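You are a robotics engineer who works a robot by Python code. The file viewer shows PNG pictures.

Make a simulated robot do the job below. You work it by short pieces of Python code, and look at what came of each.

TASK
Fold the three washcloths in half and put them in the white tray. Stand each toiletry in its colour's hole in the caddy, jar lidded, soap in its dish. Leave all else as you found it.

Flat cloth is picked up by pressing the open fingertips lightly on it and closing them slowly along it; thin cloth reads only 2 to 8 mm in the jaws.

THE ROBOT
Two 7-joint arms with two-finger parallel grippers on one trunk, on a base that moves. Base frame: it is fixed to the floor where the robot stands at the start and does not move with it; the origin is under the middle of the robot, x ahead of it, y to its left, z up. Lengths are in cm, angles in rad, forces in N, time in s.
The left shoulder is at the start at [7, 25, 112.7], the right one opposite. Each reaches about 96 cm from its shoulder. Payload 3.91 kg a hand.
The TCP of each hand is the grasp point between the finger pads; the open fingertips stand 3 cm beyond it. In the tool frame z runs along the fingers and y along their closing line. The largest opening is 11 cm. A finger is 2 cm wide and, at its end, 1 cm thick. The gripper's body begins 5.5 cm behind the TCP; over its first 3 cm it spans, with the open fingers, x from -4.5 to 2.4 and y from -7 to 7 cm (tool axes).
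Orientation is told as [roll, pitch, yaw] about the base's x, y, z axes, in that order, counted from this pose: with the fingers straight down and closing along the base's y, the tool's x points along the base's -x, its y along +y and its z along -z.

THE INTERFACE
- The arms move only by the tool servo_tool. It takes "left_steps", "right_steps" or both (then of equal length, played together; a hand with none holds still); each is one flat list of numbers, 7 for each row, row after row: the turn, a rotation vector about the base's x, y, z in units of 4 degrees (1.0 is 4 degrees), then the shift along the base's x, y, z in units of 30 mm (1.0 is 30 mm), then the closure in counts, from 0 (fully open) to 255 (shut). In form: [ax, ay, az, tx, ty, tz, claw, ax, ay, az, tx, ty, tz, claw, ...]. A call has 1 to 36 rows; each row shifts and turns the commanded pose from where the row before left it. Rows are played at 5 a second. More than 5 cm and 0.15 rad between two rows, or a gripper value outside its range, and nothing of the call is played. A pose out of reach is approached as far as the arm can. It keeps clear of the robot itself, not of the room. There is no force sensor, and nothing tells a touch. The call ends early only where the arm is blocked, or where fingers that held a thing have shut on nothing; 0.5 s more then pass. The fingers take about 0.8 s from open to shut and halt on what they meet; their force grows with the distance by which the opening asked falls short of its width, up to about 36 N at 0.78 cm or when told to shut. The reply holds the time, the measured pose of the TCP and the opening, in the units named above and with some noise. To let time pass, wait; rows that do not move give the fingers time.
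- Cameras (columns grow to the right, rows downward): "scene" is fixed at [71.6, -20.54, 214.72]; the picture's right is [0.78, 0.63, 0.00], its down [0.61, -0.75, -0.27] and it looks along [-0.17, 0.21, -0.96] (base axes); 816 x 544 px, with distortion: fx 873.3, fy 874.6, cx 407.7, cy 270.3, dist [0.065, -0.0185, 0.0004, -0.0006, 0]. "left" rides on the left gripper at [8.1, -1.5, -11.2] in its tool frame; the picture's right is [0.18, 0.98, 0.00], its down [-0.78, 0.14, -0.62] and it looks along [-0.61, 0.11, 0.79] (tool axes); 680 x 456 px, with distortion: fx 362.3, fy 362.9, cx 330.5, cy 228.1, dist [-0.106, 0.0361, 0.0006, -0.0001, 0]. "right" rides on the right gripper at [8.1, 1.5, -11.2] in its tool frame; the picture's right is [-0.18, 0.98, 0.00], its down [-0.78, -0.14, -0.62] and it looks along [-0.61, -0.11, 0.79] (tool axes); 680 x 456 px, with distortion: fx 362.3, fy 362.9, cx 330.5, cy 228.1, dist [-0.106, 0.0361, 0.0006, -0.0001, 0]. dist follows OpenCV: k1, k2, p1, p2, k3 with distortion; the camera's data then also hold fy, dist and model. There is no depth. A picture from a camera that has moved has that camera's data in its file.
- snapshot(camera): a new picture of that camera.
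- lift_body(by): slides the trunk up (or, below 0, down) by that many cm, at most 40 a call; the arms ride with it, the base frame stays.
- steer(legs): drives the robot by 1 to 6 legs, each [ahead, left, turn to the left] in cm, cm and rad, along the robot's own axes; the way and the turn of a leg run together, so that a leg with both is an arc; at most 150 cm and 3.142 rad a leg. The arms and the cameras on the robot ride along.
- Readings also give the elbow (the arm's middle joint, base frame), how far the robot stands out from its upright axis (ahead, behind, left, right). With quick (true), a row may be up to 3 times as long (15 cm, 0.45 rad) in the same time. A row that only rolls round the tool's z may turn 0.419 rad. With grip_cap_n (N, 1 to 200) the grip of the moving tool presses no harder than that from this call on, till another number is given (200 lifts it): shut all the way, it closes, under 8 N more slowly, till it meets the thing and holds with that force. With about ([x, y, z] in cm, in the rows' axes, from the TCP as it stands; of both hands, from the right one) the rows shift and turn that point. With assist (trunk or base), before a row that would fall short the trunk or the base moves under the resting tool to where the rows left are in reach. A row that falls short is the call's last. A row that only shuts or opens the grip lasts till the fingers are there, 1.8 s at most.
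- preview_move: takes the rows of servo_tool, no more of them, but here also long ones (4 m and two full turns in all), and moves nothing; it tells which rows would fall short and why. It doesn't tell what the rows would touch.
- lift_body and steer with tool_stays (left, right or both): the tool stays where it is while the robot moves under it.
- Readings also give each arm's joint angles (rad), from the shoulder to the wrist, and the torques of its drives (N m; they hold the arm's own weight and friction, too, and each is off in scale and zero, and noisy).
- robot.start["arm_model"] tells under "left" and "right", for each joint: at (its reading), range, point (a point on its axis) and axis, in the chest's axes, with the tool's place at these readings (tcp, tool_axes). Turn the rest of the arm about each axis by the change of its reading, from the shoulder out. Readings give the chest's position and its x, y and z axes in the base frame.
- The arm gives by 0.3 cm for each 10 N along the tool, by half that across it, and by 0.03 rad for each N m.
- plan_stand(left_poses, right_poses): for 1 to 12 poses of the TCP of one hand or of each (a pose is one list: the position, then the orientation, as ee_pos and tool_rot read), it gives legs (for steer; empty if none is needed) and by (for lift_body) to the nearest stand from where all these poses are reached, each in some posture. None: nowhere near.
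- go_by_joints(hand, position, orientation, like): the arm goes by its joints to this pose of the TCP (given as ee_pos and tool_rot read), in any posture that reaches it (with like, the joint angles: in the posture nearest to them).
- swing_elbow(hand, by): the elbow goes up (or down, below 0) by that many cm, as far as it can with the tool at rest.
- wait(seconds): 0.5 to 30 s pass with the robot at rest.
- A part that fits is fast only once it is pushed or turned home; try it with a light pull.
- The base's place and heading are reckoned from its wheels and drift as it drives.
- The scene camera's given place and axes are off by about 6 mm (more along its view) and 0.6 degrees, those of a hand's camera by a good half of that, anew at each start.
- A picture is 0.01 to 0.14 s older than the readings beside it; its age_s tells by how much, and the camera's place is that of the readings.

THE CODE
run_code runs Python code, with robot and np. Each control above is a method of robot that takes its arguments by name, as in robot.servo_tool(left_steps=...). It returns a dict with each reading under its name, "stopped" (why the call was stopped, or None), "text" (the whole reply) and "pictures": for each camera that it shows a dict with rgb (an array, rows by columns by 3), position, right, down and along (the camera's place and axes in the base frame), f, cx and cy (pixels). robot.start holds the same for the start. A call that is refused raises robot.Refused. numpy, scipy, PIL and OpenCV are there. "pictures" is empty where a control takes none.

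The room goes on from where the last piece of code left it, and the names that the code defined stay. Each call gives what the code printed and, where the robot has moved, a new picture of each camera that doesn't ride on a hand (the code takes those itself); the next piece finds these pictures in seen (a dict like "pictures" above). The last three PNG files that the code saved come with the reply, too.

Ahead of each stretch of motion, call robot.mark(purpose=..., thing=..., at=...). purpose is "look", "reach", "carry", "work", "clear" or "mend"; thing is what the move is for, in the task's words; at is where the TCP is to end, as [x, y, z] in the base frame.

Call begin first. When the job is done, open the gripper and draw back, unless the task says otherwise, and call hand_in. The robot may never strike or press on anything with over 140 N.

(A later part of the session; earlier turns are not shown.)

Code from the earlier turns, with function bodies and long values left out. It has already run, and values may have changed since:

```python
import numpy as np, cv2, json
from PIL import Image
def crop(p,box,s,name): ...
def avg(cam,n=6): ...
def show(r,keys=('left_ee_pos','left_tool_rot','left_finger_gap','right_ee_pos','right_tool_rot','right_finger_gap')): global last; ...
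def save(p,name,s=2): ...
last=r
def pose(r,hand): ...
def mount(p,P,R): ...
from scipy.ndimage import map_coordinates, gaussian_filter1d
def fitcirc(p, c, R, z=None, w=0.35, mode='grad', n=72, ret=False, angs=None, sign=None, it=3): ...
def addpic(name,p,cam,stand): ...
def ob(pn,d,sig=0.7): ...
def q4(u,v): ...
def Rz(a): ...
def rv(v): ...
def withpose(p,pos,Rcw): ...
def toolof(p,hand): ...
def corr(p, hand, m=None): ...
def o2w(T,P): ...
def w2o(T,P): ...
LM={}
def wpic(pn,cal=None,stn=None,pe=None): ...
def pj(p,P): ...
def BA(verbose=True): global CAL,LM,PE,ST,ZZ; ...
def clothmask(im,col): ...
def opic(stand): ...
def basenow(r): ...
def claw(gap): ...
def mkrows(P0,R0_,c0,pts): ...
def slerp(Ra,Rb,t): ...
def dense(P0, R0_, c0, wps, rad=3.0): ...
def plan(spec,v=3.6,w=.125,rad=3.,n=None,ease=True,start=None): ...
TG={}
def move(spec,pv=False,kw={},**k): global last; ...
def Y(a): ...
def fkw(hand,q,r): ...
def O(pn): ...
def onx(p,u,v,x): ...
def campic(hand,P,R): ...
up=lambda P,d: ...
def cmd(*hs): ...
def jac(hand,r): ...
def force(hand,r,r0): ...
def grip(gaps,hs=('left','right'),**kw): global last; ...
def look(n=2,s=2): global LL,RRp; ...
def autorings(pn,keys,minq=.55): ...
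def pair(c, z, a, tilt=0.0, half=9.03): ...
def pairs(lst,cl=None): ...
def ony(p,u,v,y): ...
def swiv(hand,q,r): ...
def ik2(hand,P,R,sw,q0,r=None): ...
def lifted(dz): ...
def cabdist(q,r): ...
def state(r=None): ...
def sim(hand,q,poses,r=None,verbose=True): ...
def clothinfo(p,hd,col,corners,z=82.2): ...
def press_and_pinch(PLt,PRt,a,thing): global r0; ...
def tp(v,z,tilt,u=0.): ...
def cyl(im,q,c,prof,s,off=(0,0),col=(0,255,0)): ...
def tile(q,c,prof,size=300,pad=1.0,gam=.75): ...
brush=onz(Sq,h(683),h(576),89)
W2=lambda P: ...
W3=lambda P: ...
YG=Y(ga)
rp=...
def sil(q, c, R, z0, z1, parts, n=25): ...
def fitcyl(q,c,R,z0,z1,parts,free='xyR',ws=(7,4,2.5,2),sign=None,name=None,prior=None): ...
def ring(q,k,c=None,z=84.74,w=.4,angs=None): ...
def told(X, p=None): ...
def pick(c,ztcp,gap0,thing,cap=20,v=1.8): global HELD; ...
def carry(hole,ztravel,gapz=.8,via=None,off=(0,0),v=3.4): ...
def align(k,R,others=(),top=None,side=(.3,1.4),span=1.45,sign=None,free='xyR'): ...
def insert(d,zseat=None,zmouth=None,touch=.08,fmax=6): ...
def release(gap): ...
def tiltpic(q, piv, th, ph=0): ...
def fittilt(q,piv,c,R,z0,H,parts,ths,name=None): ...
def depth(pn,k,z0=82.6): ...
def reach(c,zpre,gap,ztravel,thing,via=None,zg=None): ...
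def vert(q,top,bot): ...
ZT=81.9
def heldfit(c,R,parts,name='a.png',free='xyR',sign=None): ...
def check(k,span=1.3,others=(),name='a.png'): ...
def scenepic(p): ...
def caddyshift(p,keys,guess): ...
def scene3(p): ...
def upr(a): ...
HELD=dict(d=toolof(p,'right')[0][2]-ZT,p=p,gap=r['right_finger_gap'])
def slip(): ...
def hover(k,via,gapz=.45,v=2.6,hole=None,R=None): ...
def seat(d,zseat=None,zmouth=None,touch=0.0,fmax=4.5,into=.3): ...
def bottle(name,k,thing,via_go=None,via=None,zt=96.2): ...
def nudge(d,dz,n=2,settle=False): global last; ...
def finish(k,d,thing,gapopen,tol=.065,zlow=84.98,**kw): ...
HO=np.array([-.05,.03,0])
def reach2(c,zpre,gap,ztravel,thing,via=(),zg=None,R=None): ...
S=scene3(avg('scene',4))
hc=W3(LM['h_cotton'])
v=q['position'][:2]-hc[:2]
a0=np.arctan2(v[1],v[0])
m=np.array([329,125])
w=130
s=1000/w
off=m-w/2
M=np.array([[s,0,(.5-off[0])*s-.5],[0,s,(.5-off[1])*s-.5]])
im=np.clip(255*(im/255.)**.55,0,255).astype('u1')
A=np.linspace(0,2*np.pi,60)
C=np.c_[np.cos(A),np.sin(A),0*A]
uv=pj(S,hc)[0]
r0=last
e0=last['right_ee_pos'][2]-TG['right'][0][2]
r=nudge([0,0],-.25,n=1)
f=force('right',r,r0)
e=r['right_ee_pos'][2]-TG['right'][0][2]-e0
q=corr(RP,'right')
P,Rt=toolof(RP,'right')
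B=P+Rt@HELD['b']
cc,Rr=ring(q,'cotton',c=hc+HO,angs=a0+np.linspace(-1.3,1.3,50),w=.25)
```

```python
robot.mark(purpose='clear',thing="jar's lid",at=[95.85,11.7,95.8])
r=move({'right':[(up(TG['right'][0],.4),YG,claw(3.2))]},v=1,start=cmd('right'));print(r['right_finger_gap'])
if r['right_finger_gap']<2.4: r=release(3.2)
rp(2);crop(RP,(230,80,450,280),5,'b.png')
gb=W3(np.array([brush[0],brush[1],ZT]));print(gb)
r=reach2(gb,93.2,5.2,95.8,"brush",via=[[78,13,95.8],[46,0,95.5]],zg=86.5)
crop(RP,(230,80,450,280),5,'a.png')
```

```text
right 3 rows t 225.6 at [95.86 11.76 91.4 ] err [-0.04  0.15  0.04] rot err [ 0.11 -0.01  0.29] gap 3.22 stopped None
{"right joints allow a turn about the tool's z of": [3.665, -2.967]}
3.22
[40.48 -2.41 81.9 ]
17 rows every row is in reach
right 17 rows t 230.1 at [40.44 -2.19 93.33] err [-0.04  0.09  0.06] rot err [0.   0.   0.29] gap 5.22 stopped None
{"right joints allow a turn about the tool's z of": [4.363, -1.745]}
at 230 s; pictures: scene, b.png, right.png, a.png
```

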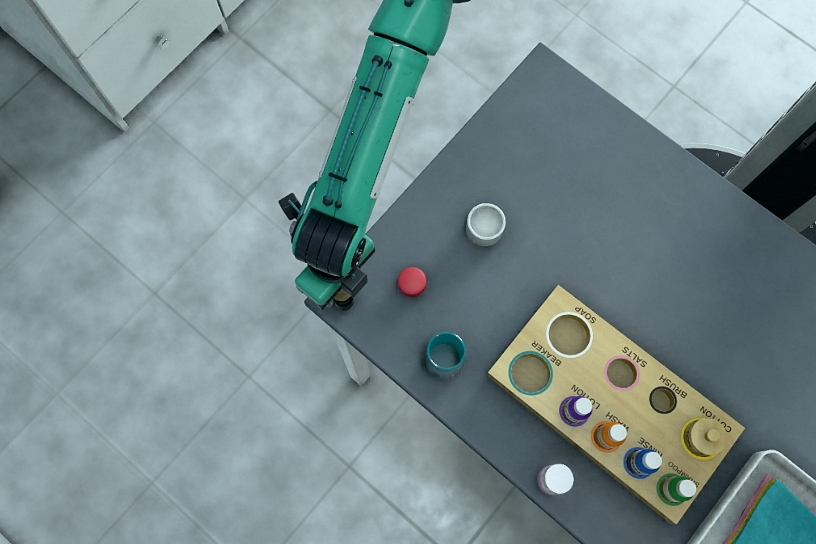

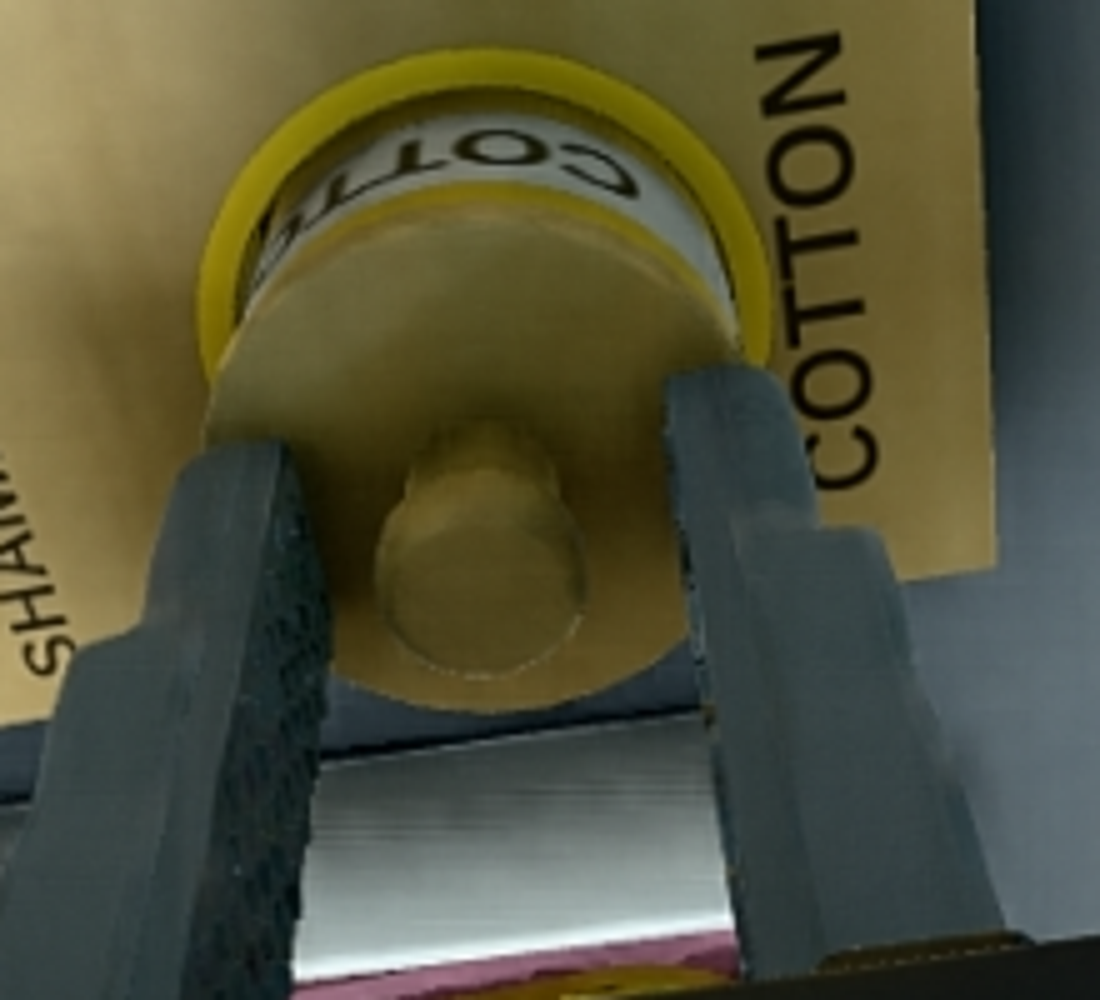

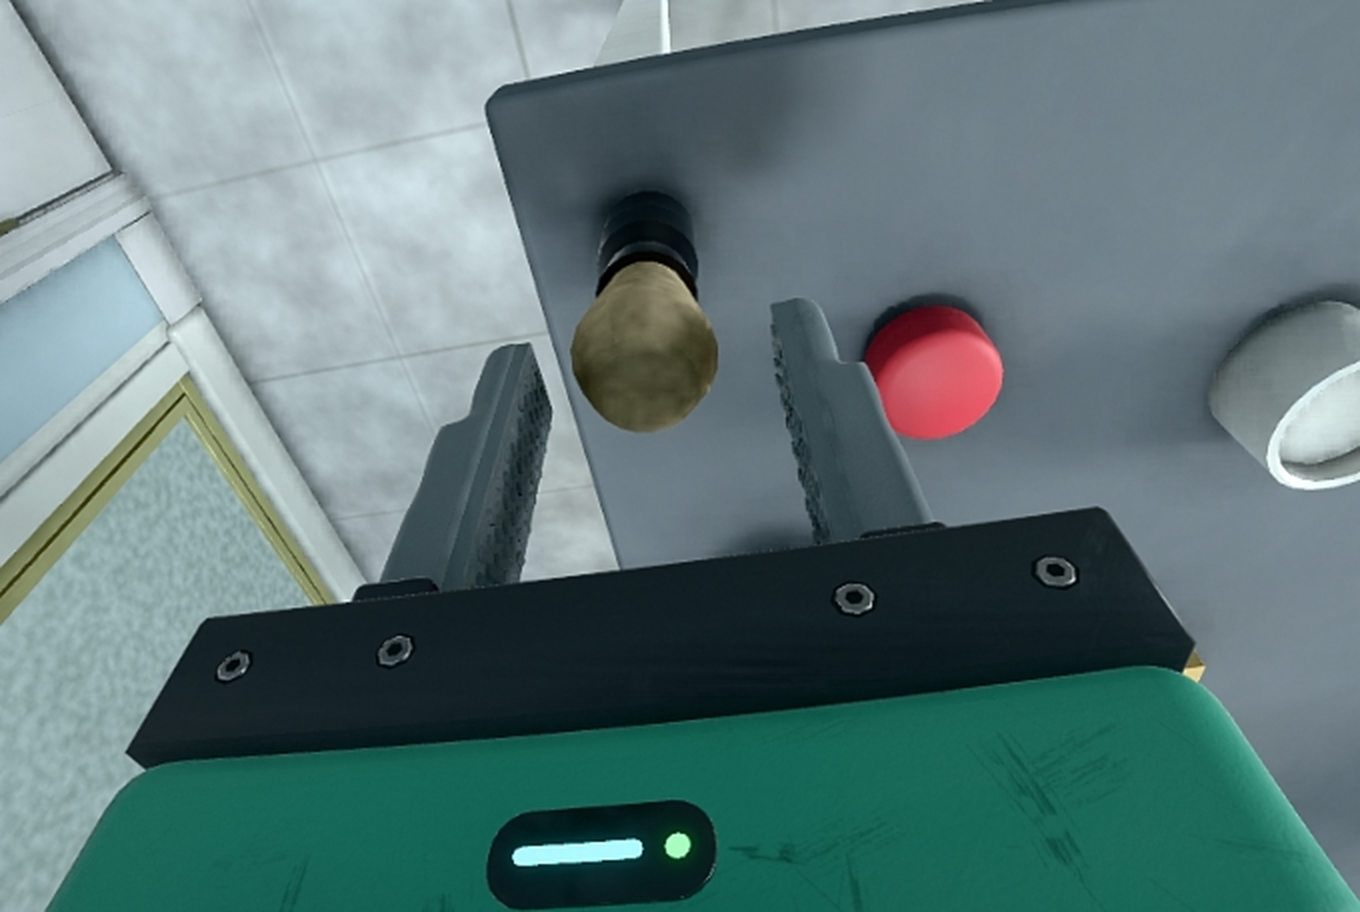

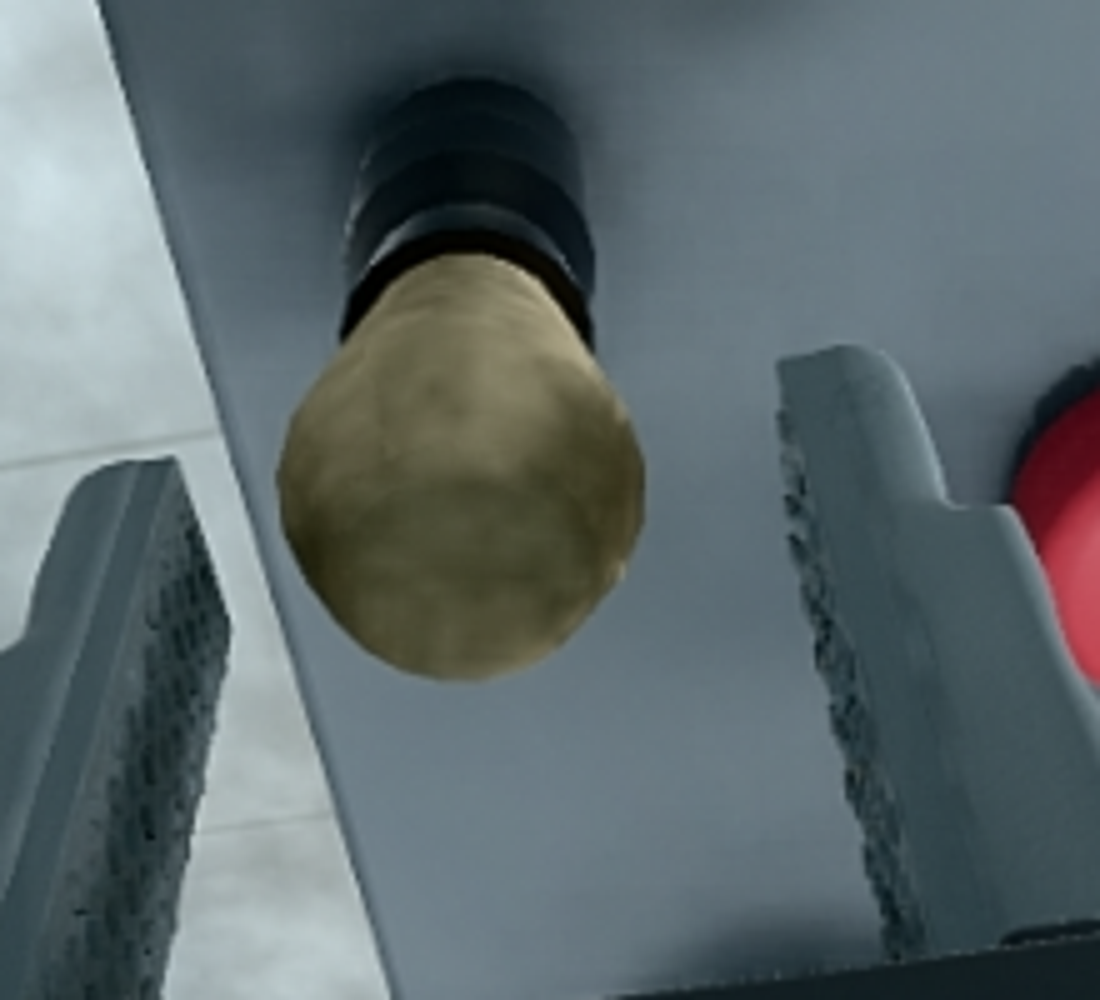

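```python
RP=avg('right',6);q=corr(RP,'right');QB=q;print(q['position'],toolof(RP,'right')[0])
def zoom(q,m,w,name,gam=.55,over=(),H=1000):
    m=np.array(m,float);s=1000/w;off=m-np.array([w/2,w/2*H/1000])
    M=np.array([[s,0,(.5-off[0])*s-.5],[0,s,(.5-off[1])*s-.5]]);im=cv2.warpAffine(q['rgb'],M,(1000,H),flags=cv2.INTER_CUBIC);im=np.clip(255*(im/255.)**gam,0,255).astype('u1')
    A=np.linspace(0,2*np.pi,60);C=np.c_[np.cos(A),np.sin(A),0*A]
    for cen,R_,col in over:
        for u,v_ in (pj(q,np.array(cen,float)+R_*C)-off+.5)*s-.5:cv2.circle(im,(int(u*16),int(v_*16)),22,col,-1,cv2.LINE_AA,4)
    Image.fromarray(im).save(name);return off,s
xb=fitcyl(q,gb,1.42,ZT,85,[('bot',),('side',.3,1.6)],ws=(4,3,2),sign=[1,0,0])
c=np.array([xb['x'],xb['y']])
zoom(q,(323,155),135,'b.png',gam=.4)
zoom(q,(323,155),135,'a.png',gam=.4,over=[([*c,ZT],xb['R'],(255,0,0)),([*c,84],1.45,(0,255,0)),([*c,85.5],1.4,(0,0,255)),([*c,88.5],1.7,(255,0,255))])
# visual hull
lab=cv2.cvtColor(q['rgb'],cv2.COLOR_RGB2LAB).astype(float);bb=lab[...,2]-128
mask=(bb>1).astype('f4');A=np.linspace(0,2*np.pi,72);C=np.c_[np.cos(A),np.sin(A),0*A]
for z in np.arange(86,91.1,.5):
    ok=[R for R in np.arange(.1,2.3,.02) if map_coordinates(mask,pj(q,np.array([*c,z])+R*C)[:,::-1].T,order=1).min()>.4];print(z,round(max(ok),2) if ok else None)
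S=scene3(avg('scene',4));hc=W3(LM['h_cotton']);uv=pj(S,hc)[0];zoom(S,uv+[2,-1],64,'c.png',gam=.8,over=[([95.9,11.5,87.95],2.66,(255,0,0))])
print(fitcirc(S,[95.9,11.5,87.95],2.66,w=.2))
```

```text
[ 32.31  -0.19 104.37] [40.43 -2.32 93.25]
fit {'x': 40.539, 'y': -2.609, 'R': 1.352, 'b': 81.9, 't': 85.0} inliers 34 / 49 rms 0.21
86.0 0.8
86.5 1.0
87.0 1.2
87.5 1.3
88.0 1.36
88.5 1.44
89.0 1.54
89.5 1.62
90.0 1.62
90.5 1.42
91.0 1.2
(array([95.88, 11.53, 87.95]), np.float64(2.583776800727858), 0.5833333333333334)
at 230 s; pictures: b.png, a.png, c.png
```

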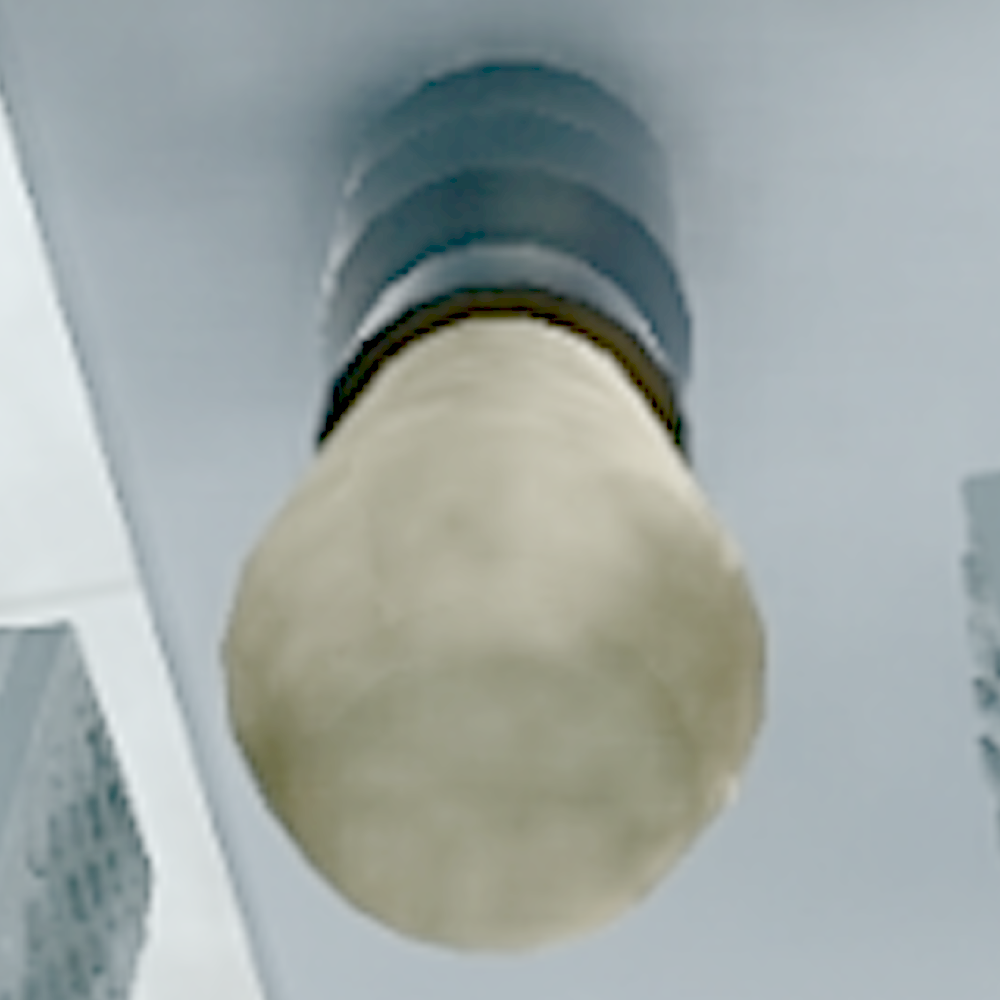

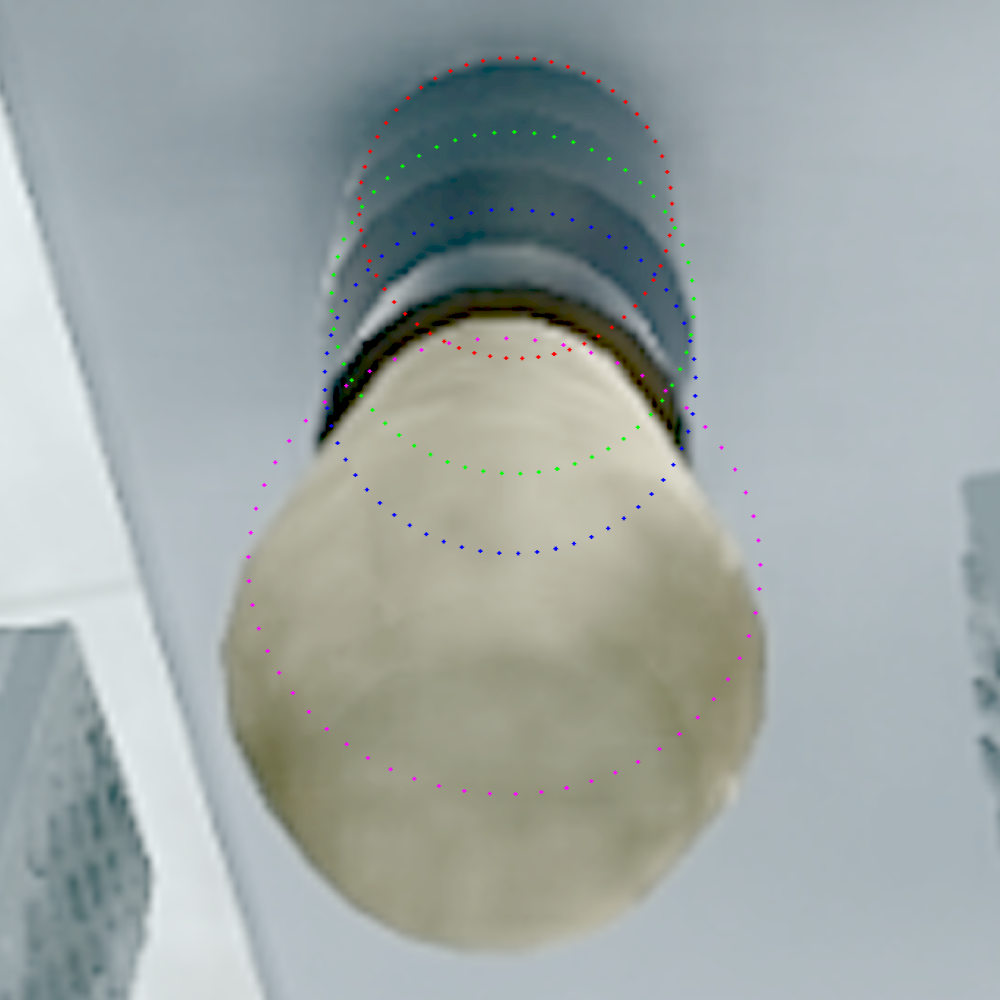

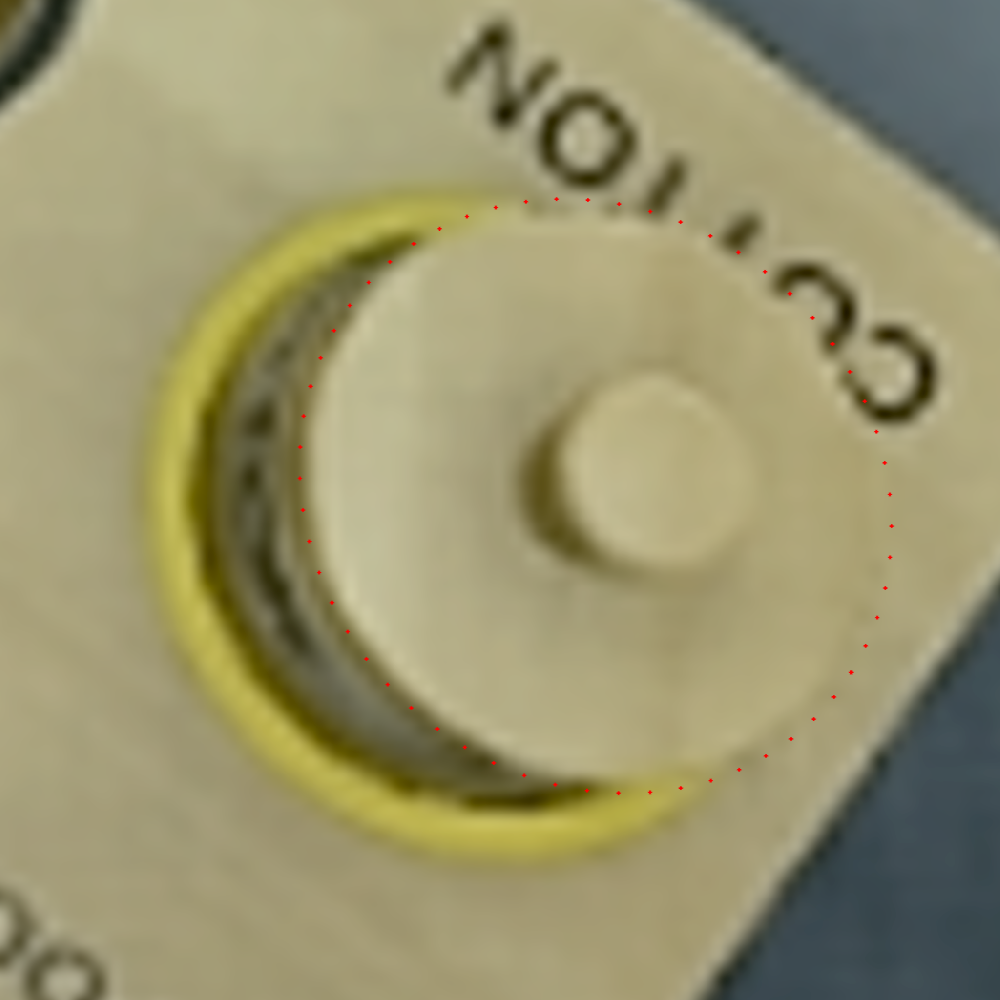

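```python
r=pick((40.57,-2.62),87.4,5.2,'brush',cap=200,v=2.2)
q=corr(RP,'right');x=heldfit((40.55,-2.62),1.38,[('bot',),('side',.3,1.2)],name='b.png',sign=[1,0,0])
zoom(q,(327,215),200,'a.png',gam=.45)
```

```text
right 4 rows t 231.3 at [40.54 -2.47 87.37] err [-0.03  0.02 -0.1 ] rot err [ 0.11 -0.12 -0.23] gap 5.22 stopped None
{"right joints allow a turn about the tool's z of": [4.363, -1.571]}
right t 232.4 at [40.54, -2.48, 87.36] gap 3.36 stopped None
held 5.393635218603947 tcp [40.54 -2.61 87.29]
fit {'x': 40.406, 'y': -2.518, 'R': 1.385, 'b': 81.9, 't': 86.9} inliers 37 / 49 rms 0.18
off [-0.13  0.09]
at 232 s; pictures: scene, right.png, b.png, a.png
```

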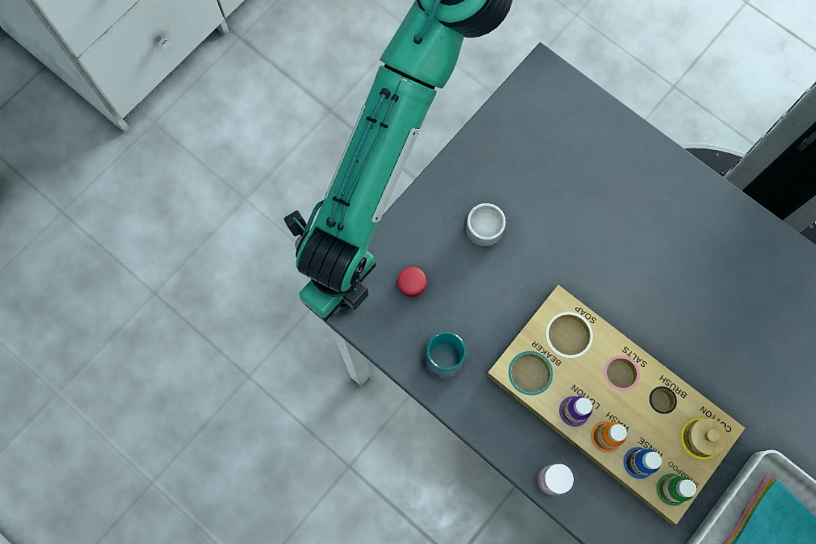

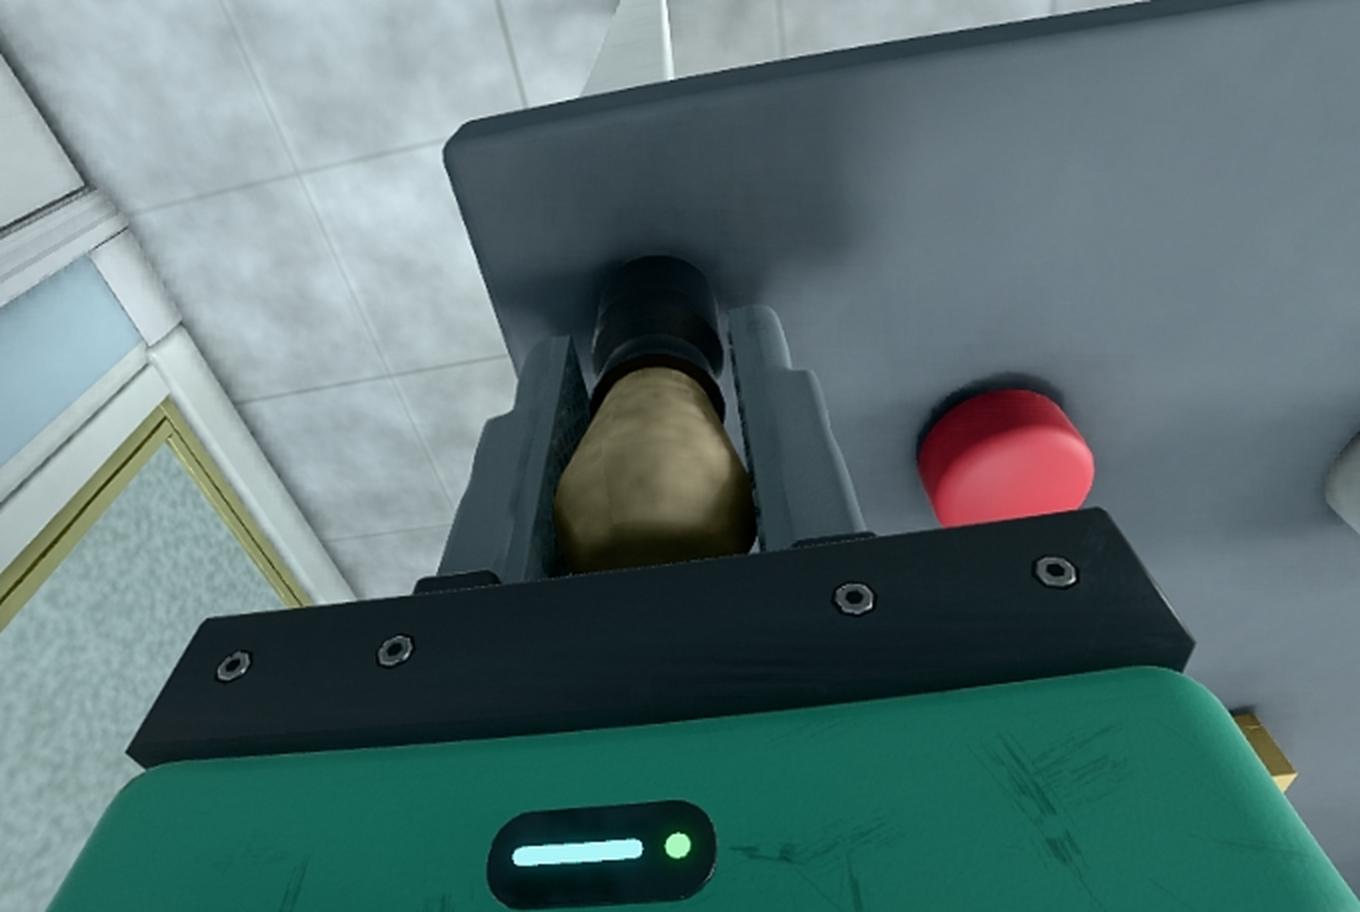

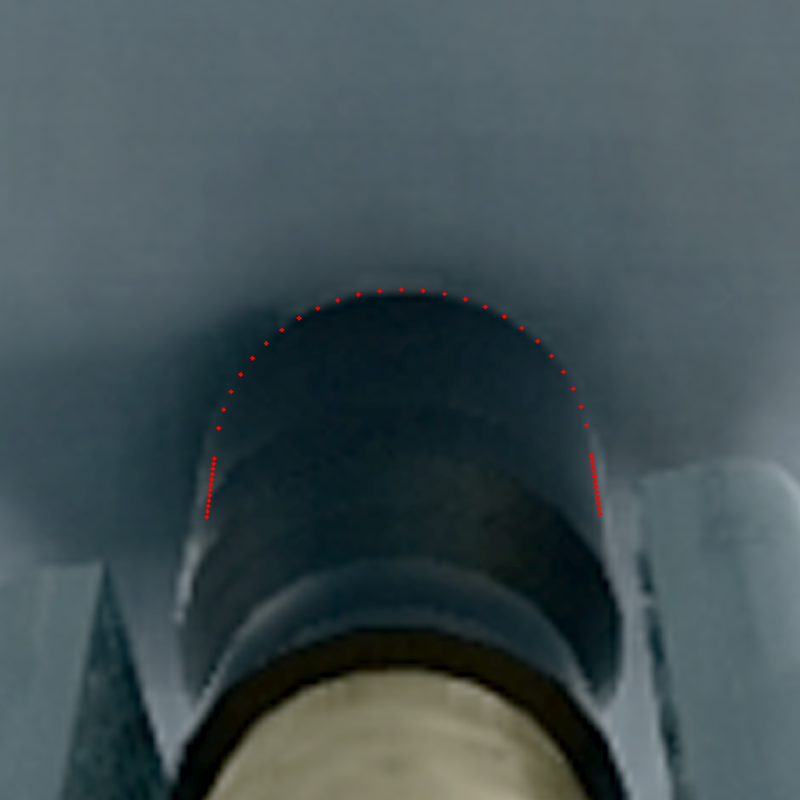

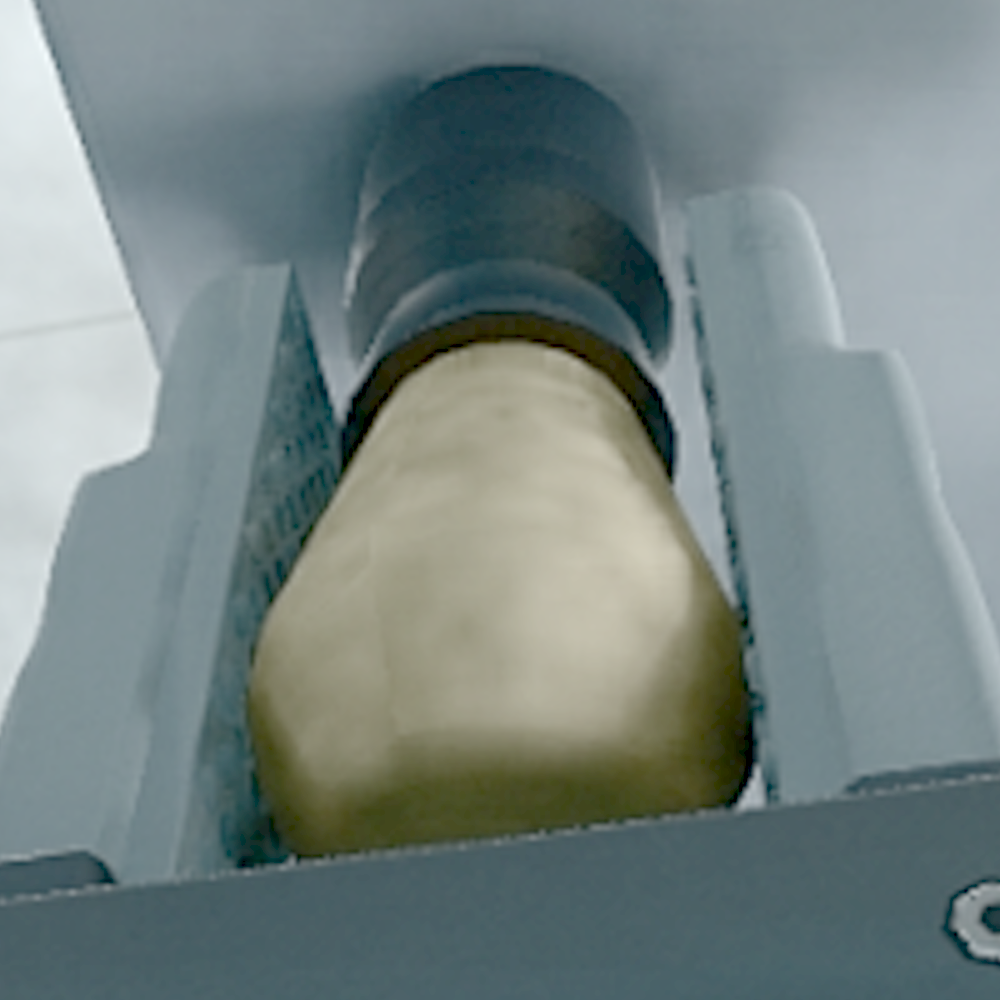

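```python
HELD['parts']=[('bot',),('side',.3,1.2)]
hole=W3(LM['h_brush'])+HO;robot.mark(purpose='carry',thing='brush',at=[float(hole[0]),float(hole[1]),88.2])
P0=TG['right'][0];r=hover('brush',[[P0[0]+.3,P0[1]+.3,91.5],[54,10,94],[76,13.5,94]],v=2.6)
d=check('brush');q=corr(RP,'right');P,Rt=toolof(RP,'right');B=P+Rt@HELD['b']
y=fitcyl(q,B,HELD['R'],B[2],B[2]+5,HELD['parts'],free='xy',ws=(4,2),sign=[1,0,0],name='b.png');print('slip',np.array([y['x'],y['y']])-B[:2])
```

```text
25 rows every row is in reach
right 25 rows t 237.8 at [88.75 12.96 90.62] err [ 0.2  -0.03 -0.03] rot err [ 0.28 -0.14 -0.17] gap 3.36 stopped None
{"right joints allow a turn about the tool's z of": [3.84, -2.967]}
ring brush [88.46 12.92 84.74] moved [ 0.06 -0.01] R 2.027 ratio 1.0129 inl 1.0
bottom [88.61 12.91 85.16] -> shift [-0.16  0.01] with known radius [-0.17  0.01]
fit {'x': 88.734, 'y': 12.89, 'R': 1.385, 'b': 85.163, 't': 90.163} inliers 26 / 49 rms 0.11
slip [ 0.12 -0.02]
at 238 s; pictures: scene, right.png, a.png, b.png
```

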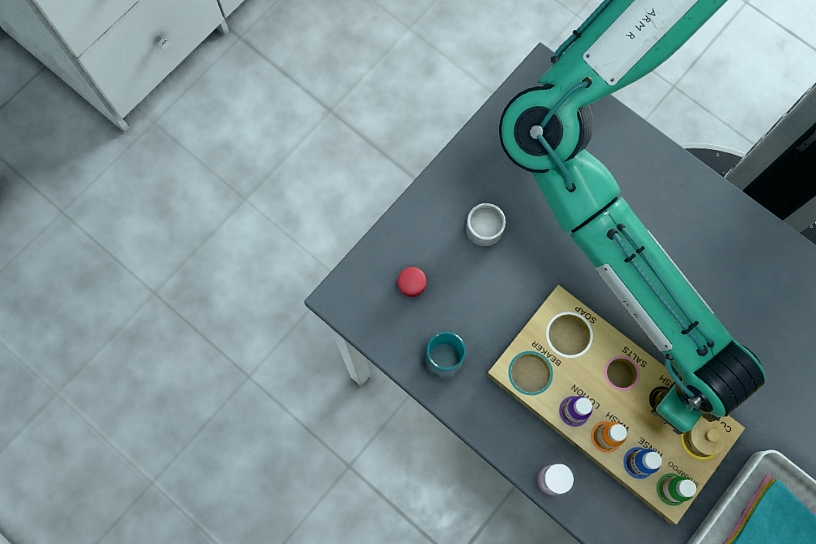

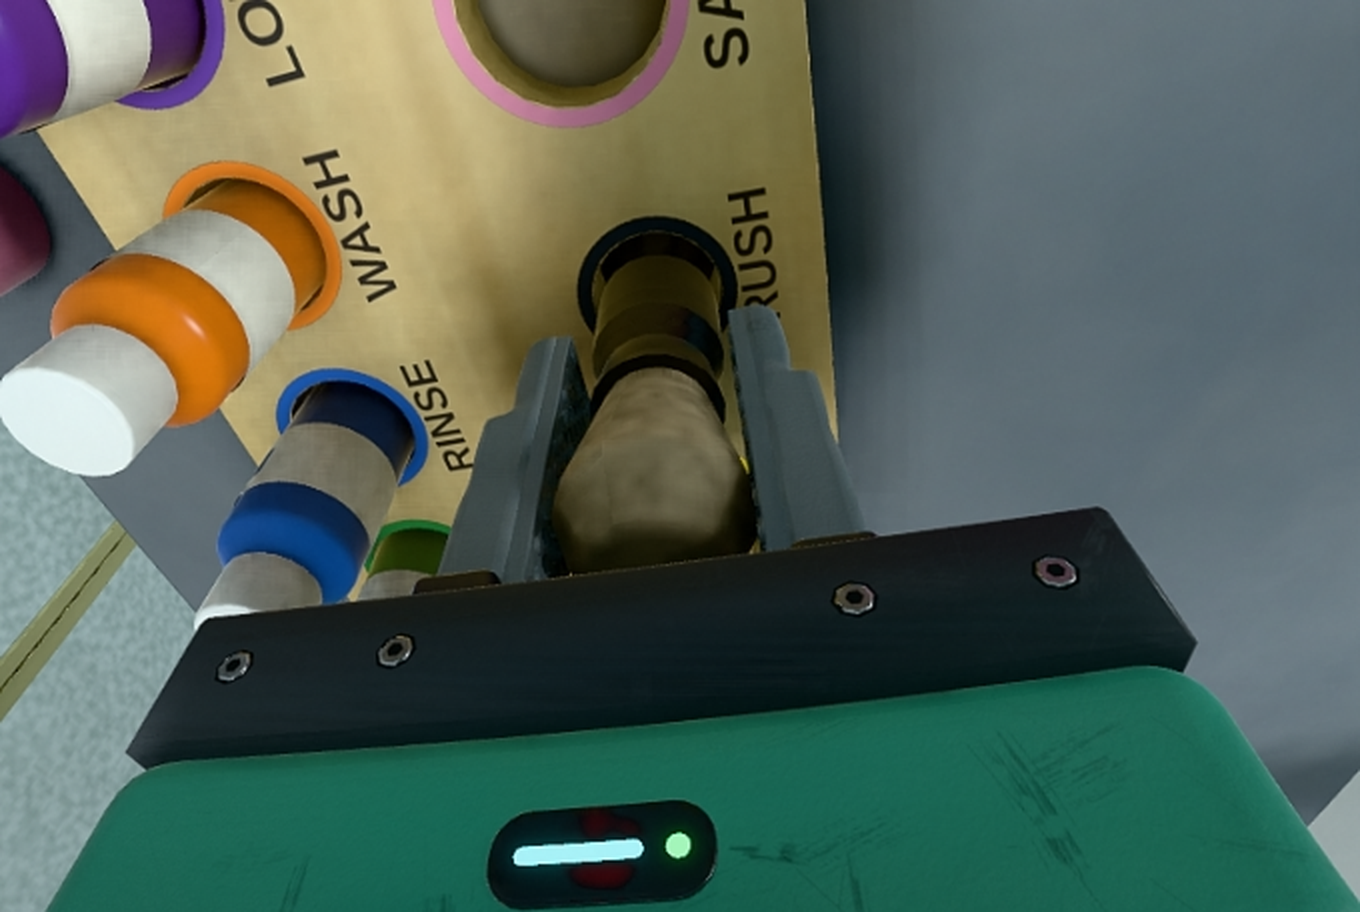

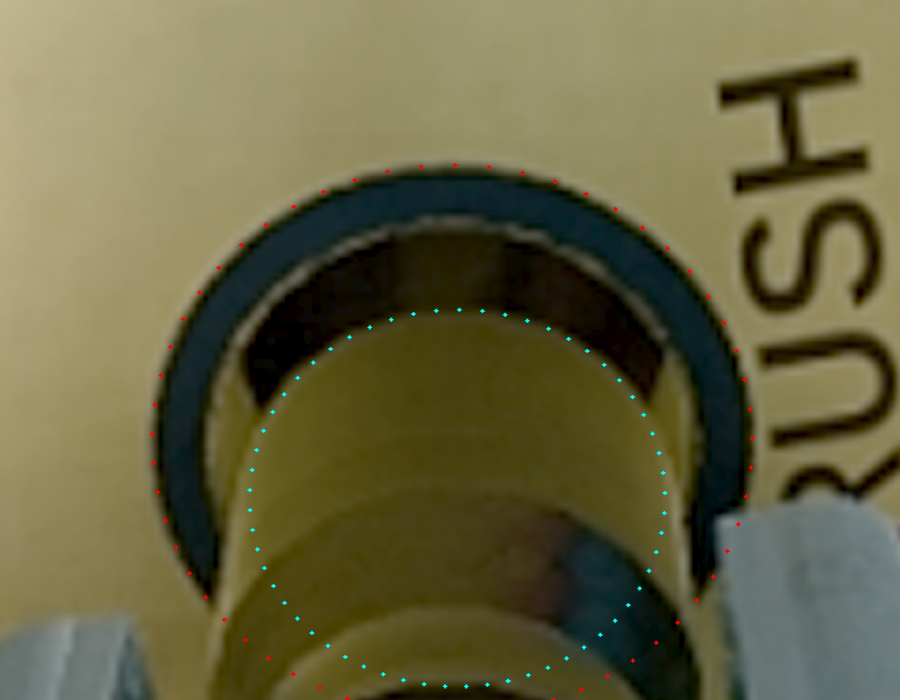

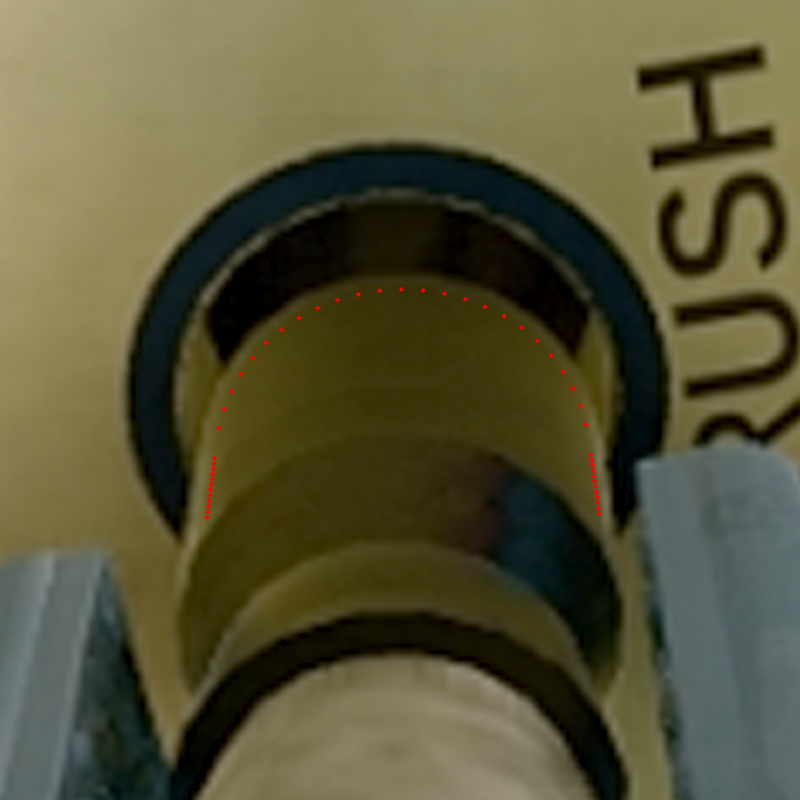

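```python
HELD['b']=HELD['b']+Rt.T@np.array([.055,-.012,0]);HELD['R']=1.44
d=check('brush')
def finish2(k,d,thing,gapopen,tol=.065,zlow=84.98,zclear=95.6,**kw):
    b=np.array([-.02,0])
    for i in range(2):
        if np.linalg.norm(d+b)<=(.04 if HELD['zb']>zlow+.12 else tol): break
        nudge(d+b,-max(0.02,HELD['zb']-zlow),n=1,settle=True);rp(3);d=check(k)
    if np.linalg.norm(d+b)>tol: print('still off');return False
    ok=seat((d+b)*.7,**kw)
    if ok:
        P=TG['right'][0];robot.mark(purpose='clear',thing=thing,at=[float(P[0]),float(P[1]),zclear]);release(gapopen)
    rp(1);print('done',ok);return ok
finish2('brush',d,'brush',4.7,tol=.1,zclear=96.2,zseat=82.68)
```

```text
ring brush [88.46 12.92 84.74] moved [ 0.06 -0.01] R 2.027 ratio 1.0129 inl 1.0
bottom [88.67 12.9  85.16] -> shift [-0.21  0.02] with known radius [-0.22  0.02]
nudge t 238.8 at [88.54, 12.97, 90.58] err [ 0.23 -0.05  0.11] gap 3.36 None
ring brush [88.45 12.95 84.74] moved [0.05 0.02] R 2.037 ratio 1.0178 inl 1.0
bottom [88.47 12.91 85.14] -> shift [-0.03  0.03] with known radius [-0.05  0.04]
nudge t 239.8 at [88.45, 13.01, 90.54] err [ 0.2  -0.04  0.23] gap 3.36 None
ring brush [88.44 12.96 84.74] moved [0.05 0.03] R 2.035 ratio 1.0169 inl 1.0
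bottom [88.38 12.94 85.1 ] -> shift [0.06 0.02] with known radius [0.04 0.02]
nudge t 240.6 at [88.43, 13.0, 90.52] err [ 0.16 -0.07  0.86] gap 3.36 None
mouth force [-2.78  1.43 14.1 ] held back 0.64
done False
at 241 s; pictures: scene, a.png, right.png
```

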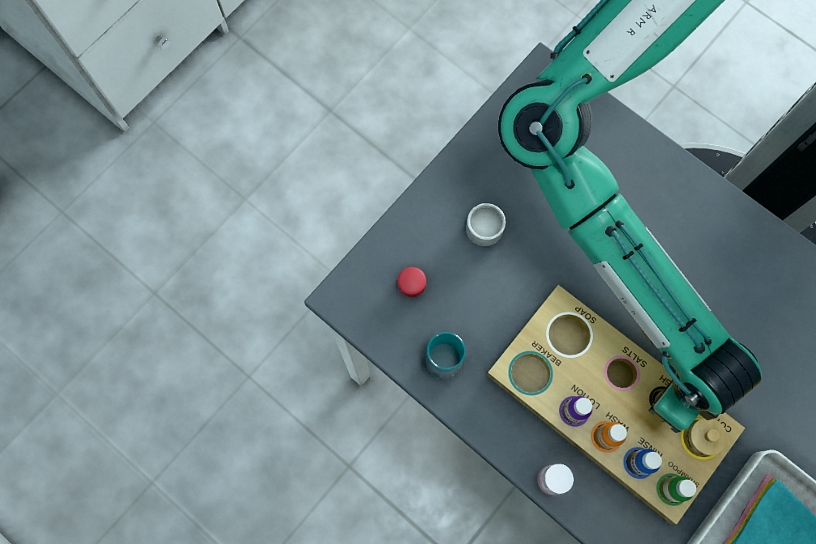

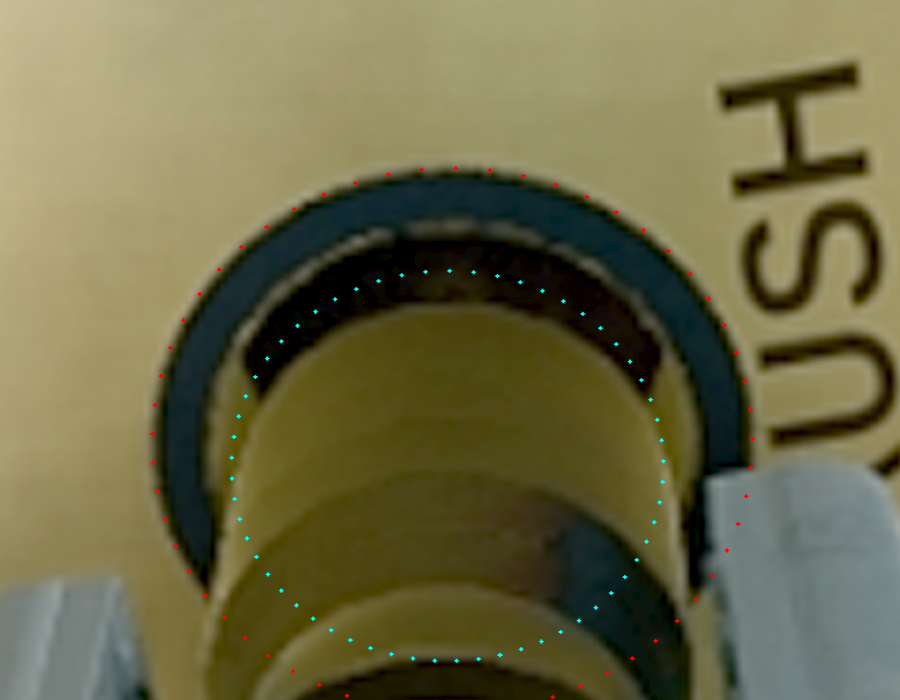

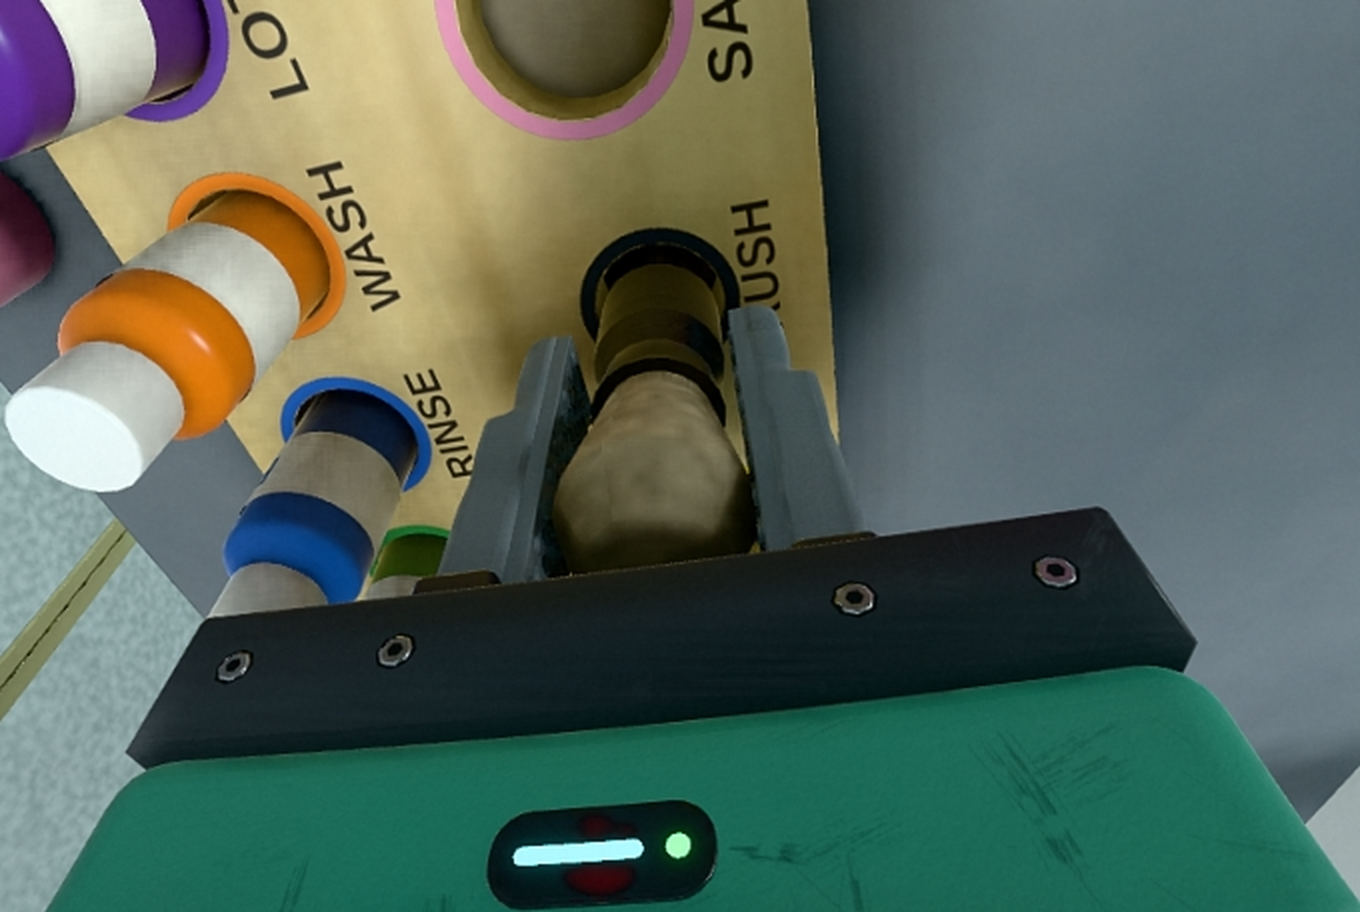

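```python
rp(5);q=corr(RP,'right');P,Rt=toolof(RP,'right');B=P+Rt@HELD['b'];print('model',B,'tcp',P,TG['right'][0])
hc=W3(LM['h_brush'])+HO;v=q['position'][:2]-hc[:2];a0=np.arctan2(v[1],v[0])
cc,Rr=ring(q,'brush',c=hc,angs=a0+np.linspace(-1.3,1.3,50),w=.25)
ring(q,'salts',c=W3(LM['h_salts'])+HO,angs=np.linspace(-1.3,1.3,50))
for R_ in (1.42,1.46,1.5):
    y=fitcyl(q,[B[0]+.3,B[1]],R_,84.78,90,[('bot',.6)],free='xy',ws=(6,3,2),sign=[-1,0,0]);print(R_,np.array([y['x'],y['y']])-cc[:2])
y=fitcyl(q,[B[0]+.3,B[1]],1.46,84.78,90,[('bot',.6)],free='xy',ws=(6,3,2),sign=[-1,0,0])
m=pj(q,cc)[0];zoom(q,m+[0,8],100,'b.png',gam=.45)
zoom(q,m+[0,8],100,'a.png',gam=.45,over=[(cc,Rr,(255,0,0)),(cc,1.6,(255,0,255)),([y['x'],y['y'],84.78],1.46,(0,255,255))])
```

```text
model [88.38 12.94 85.08] tcp [88.42 12.87 90.48] [88.27 13.07 89.66]
ring brush [88.44 12.96 84.74] moved [0.04 0.03] R 2.033 ratio 1.0154 inl 1.0
ring salts [81.43 12.77 84.74] moved [0.06 0.04] R 2.634 ratio 0.9964 inl 1.0
fit {'x': 88.716, 'y': 12.886, 'R': 1.42, 'b': 84.78, 't': 90.0} inliers 25 / 25 rms 0.05
1.42 [ 0.28 -0.07]
fit {'x': 88.756, 'y': 12.879, 'R': 1.46, 'b': 84.78, 't': 90.0} inliers 25 / 25 rms 0.17
1.46 [ 0.32 -0.08]
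fit {'x': 88.801, 'y': 12.866, 'R': 1.5, 'b': 84.78, 't': 90.0} inliers 25 / 25 rms 0.18
1.5 [ 0.36 -0.09]
fit {'x': 88.756, 'y': 12.879, 'R': 1.46, 'b': 84.78, 't': 90.0} inliers 25 / 25 rms 0.17
at 241 s; pictures: right.png, b.png, a.png
```

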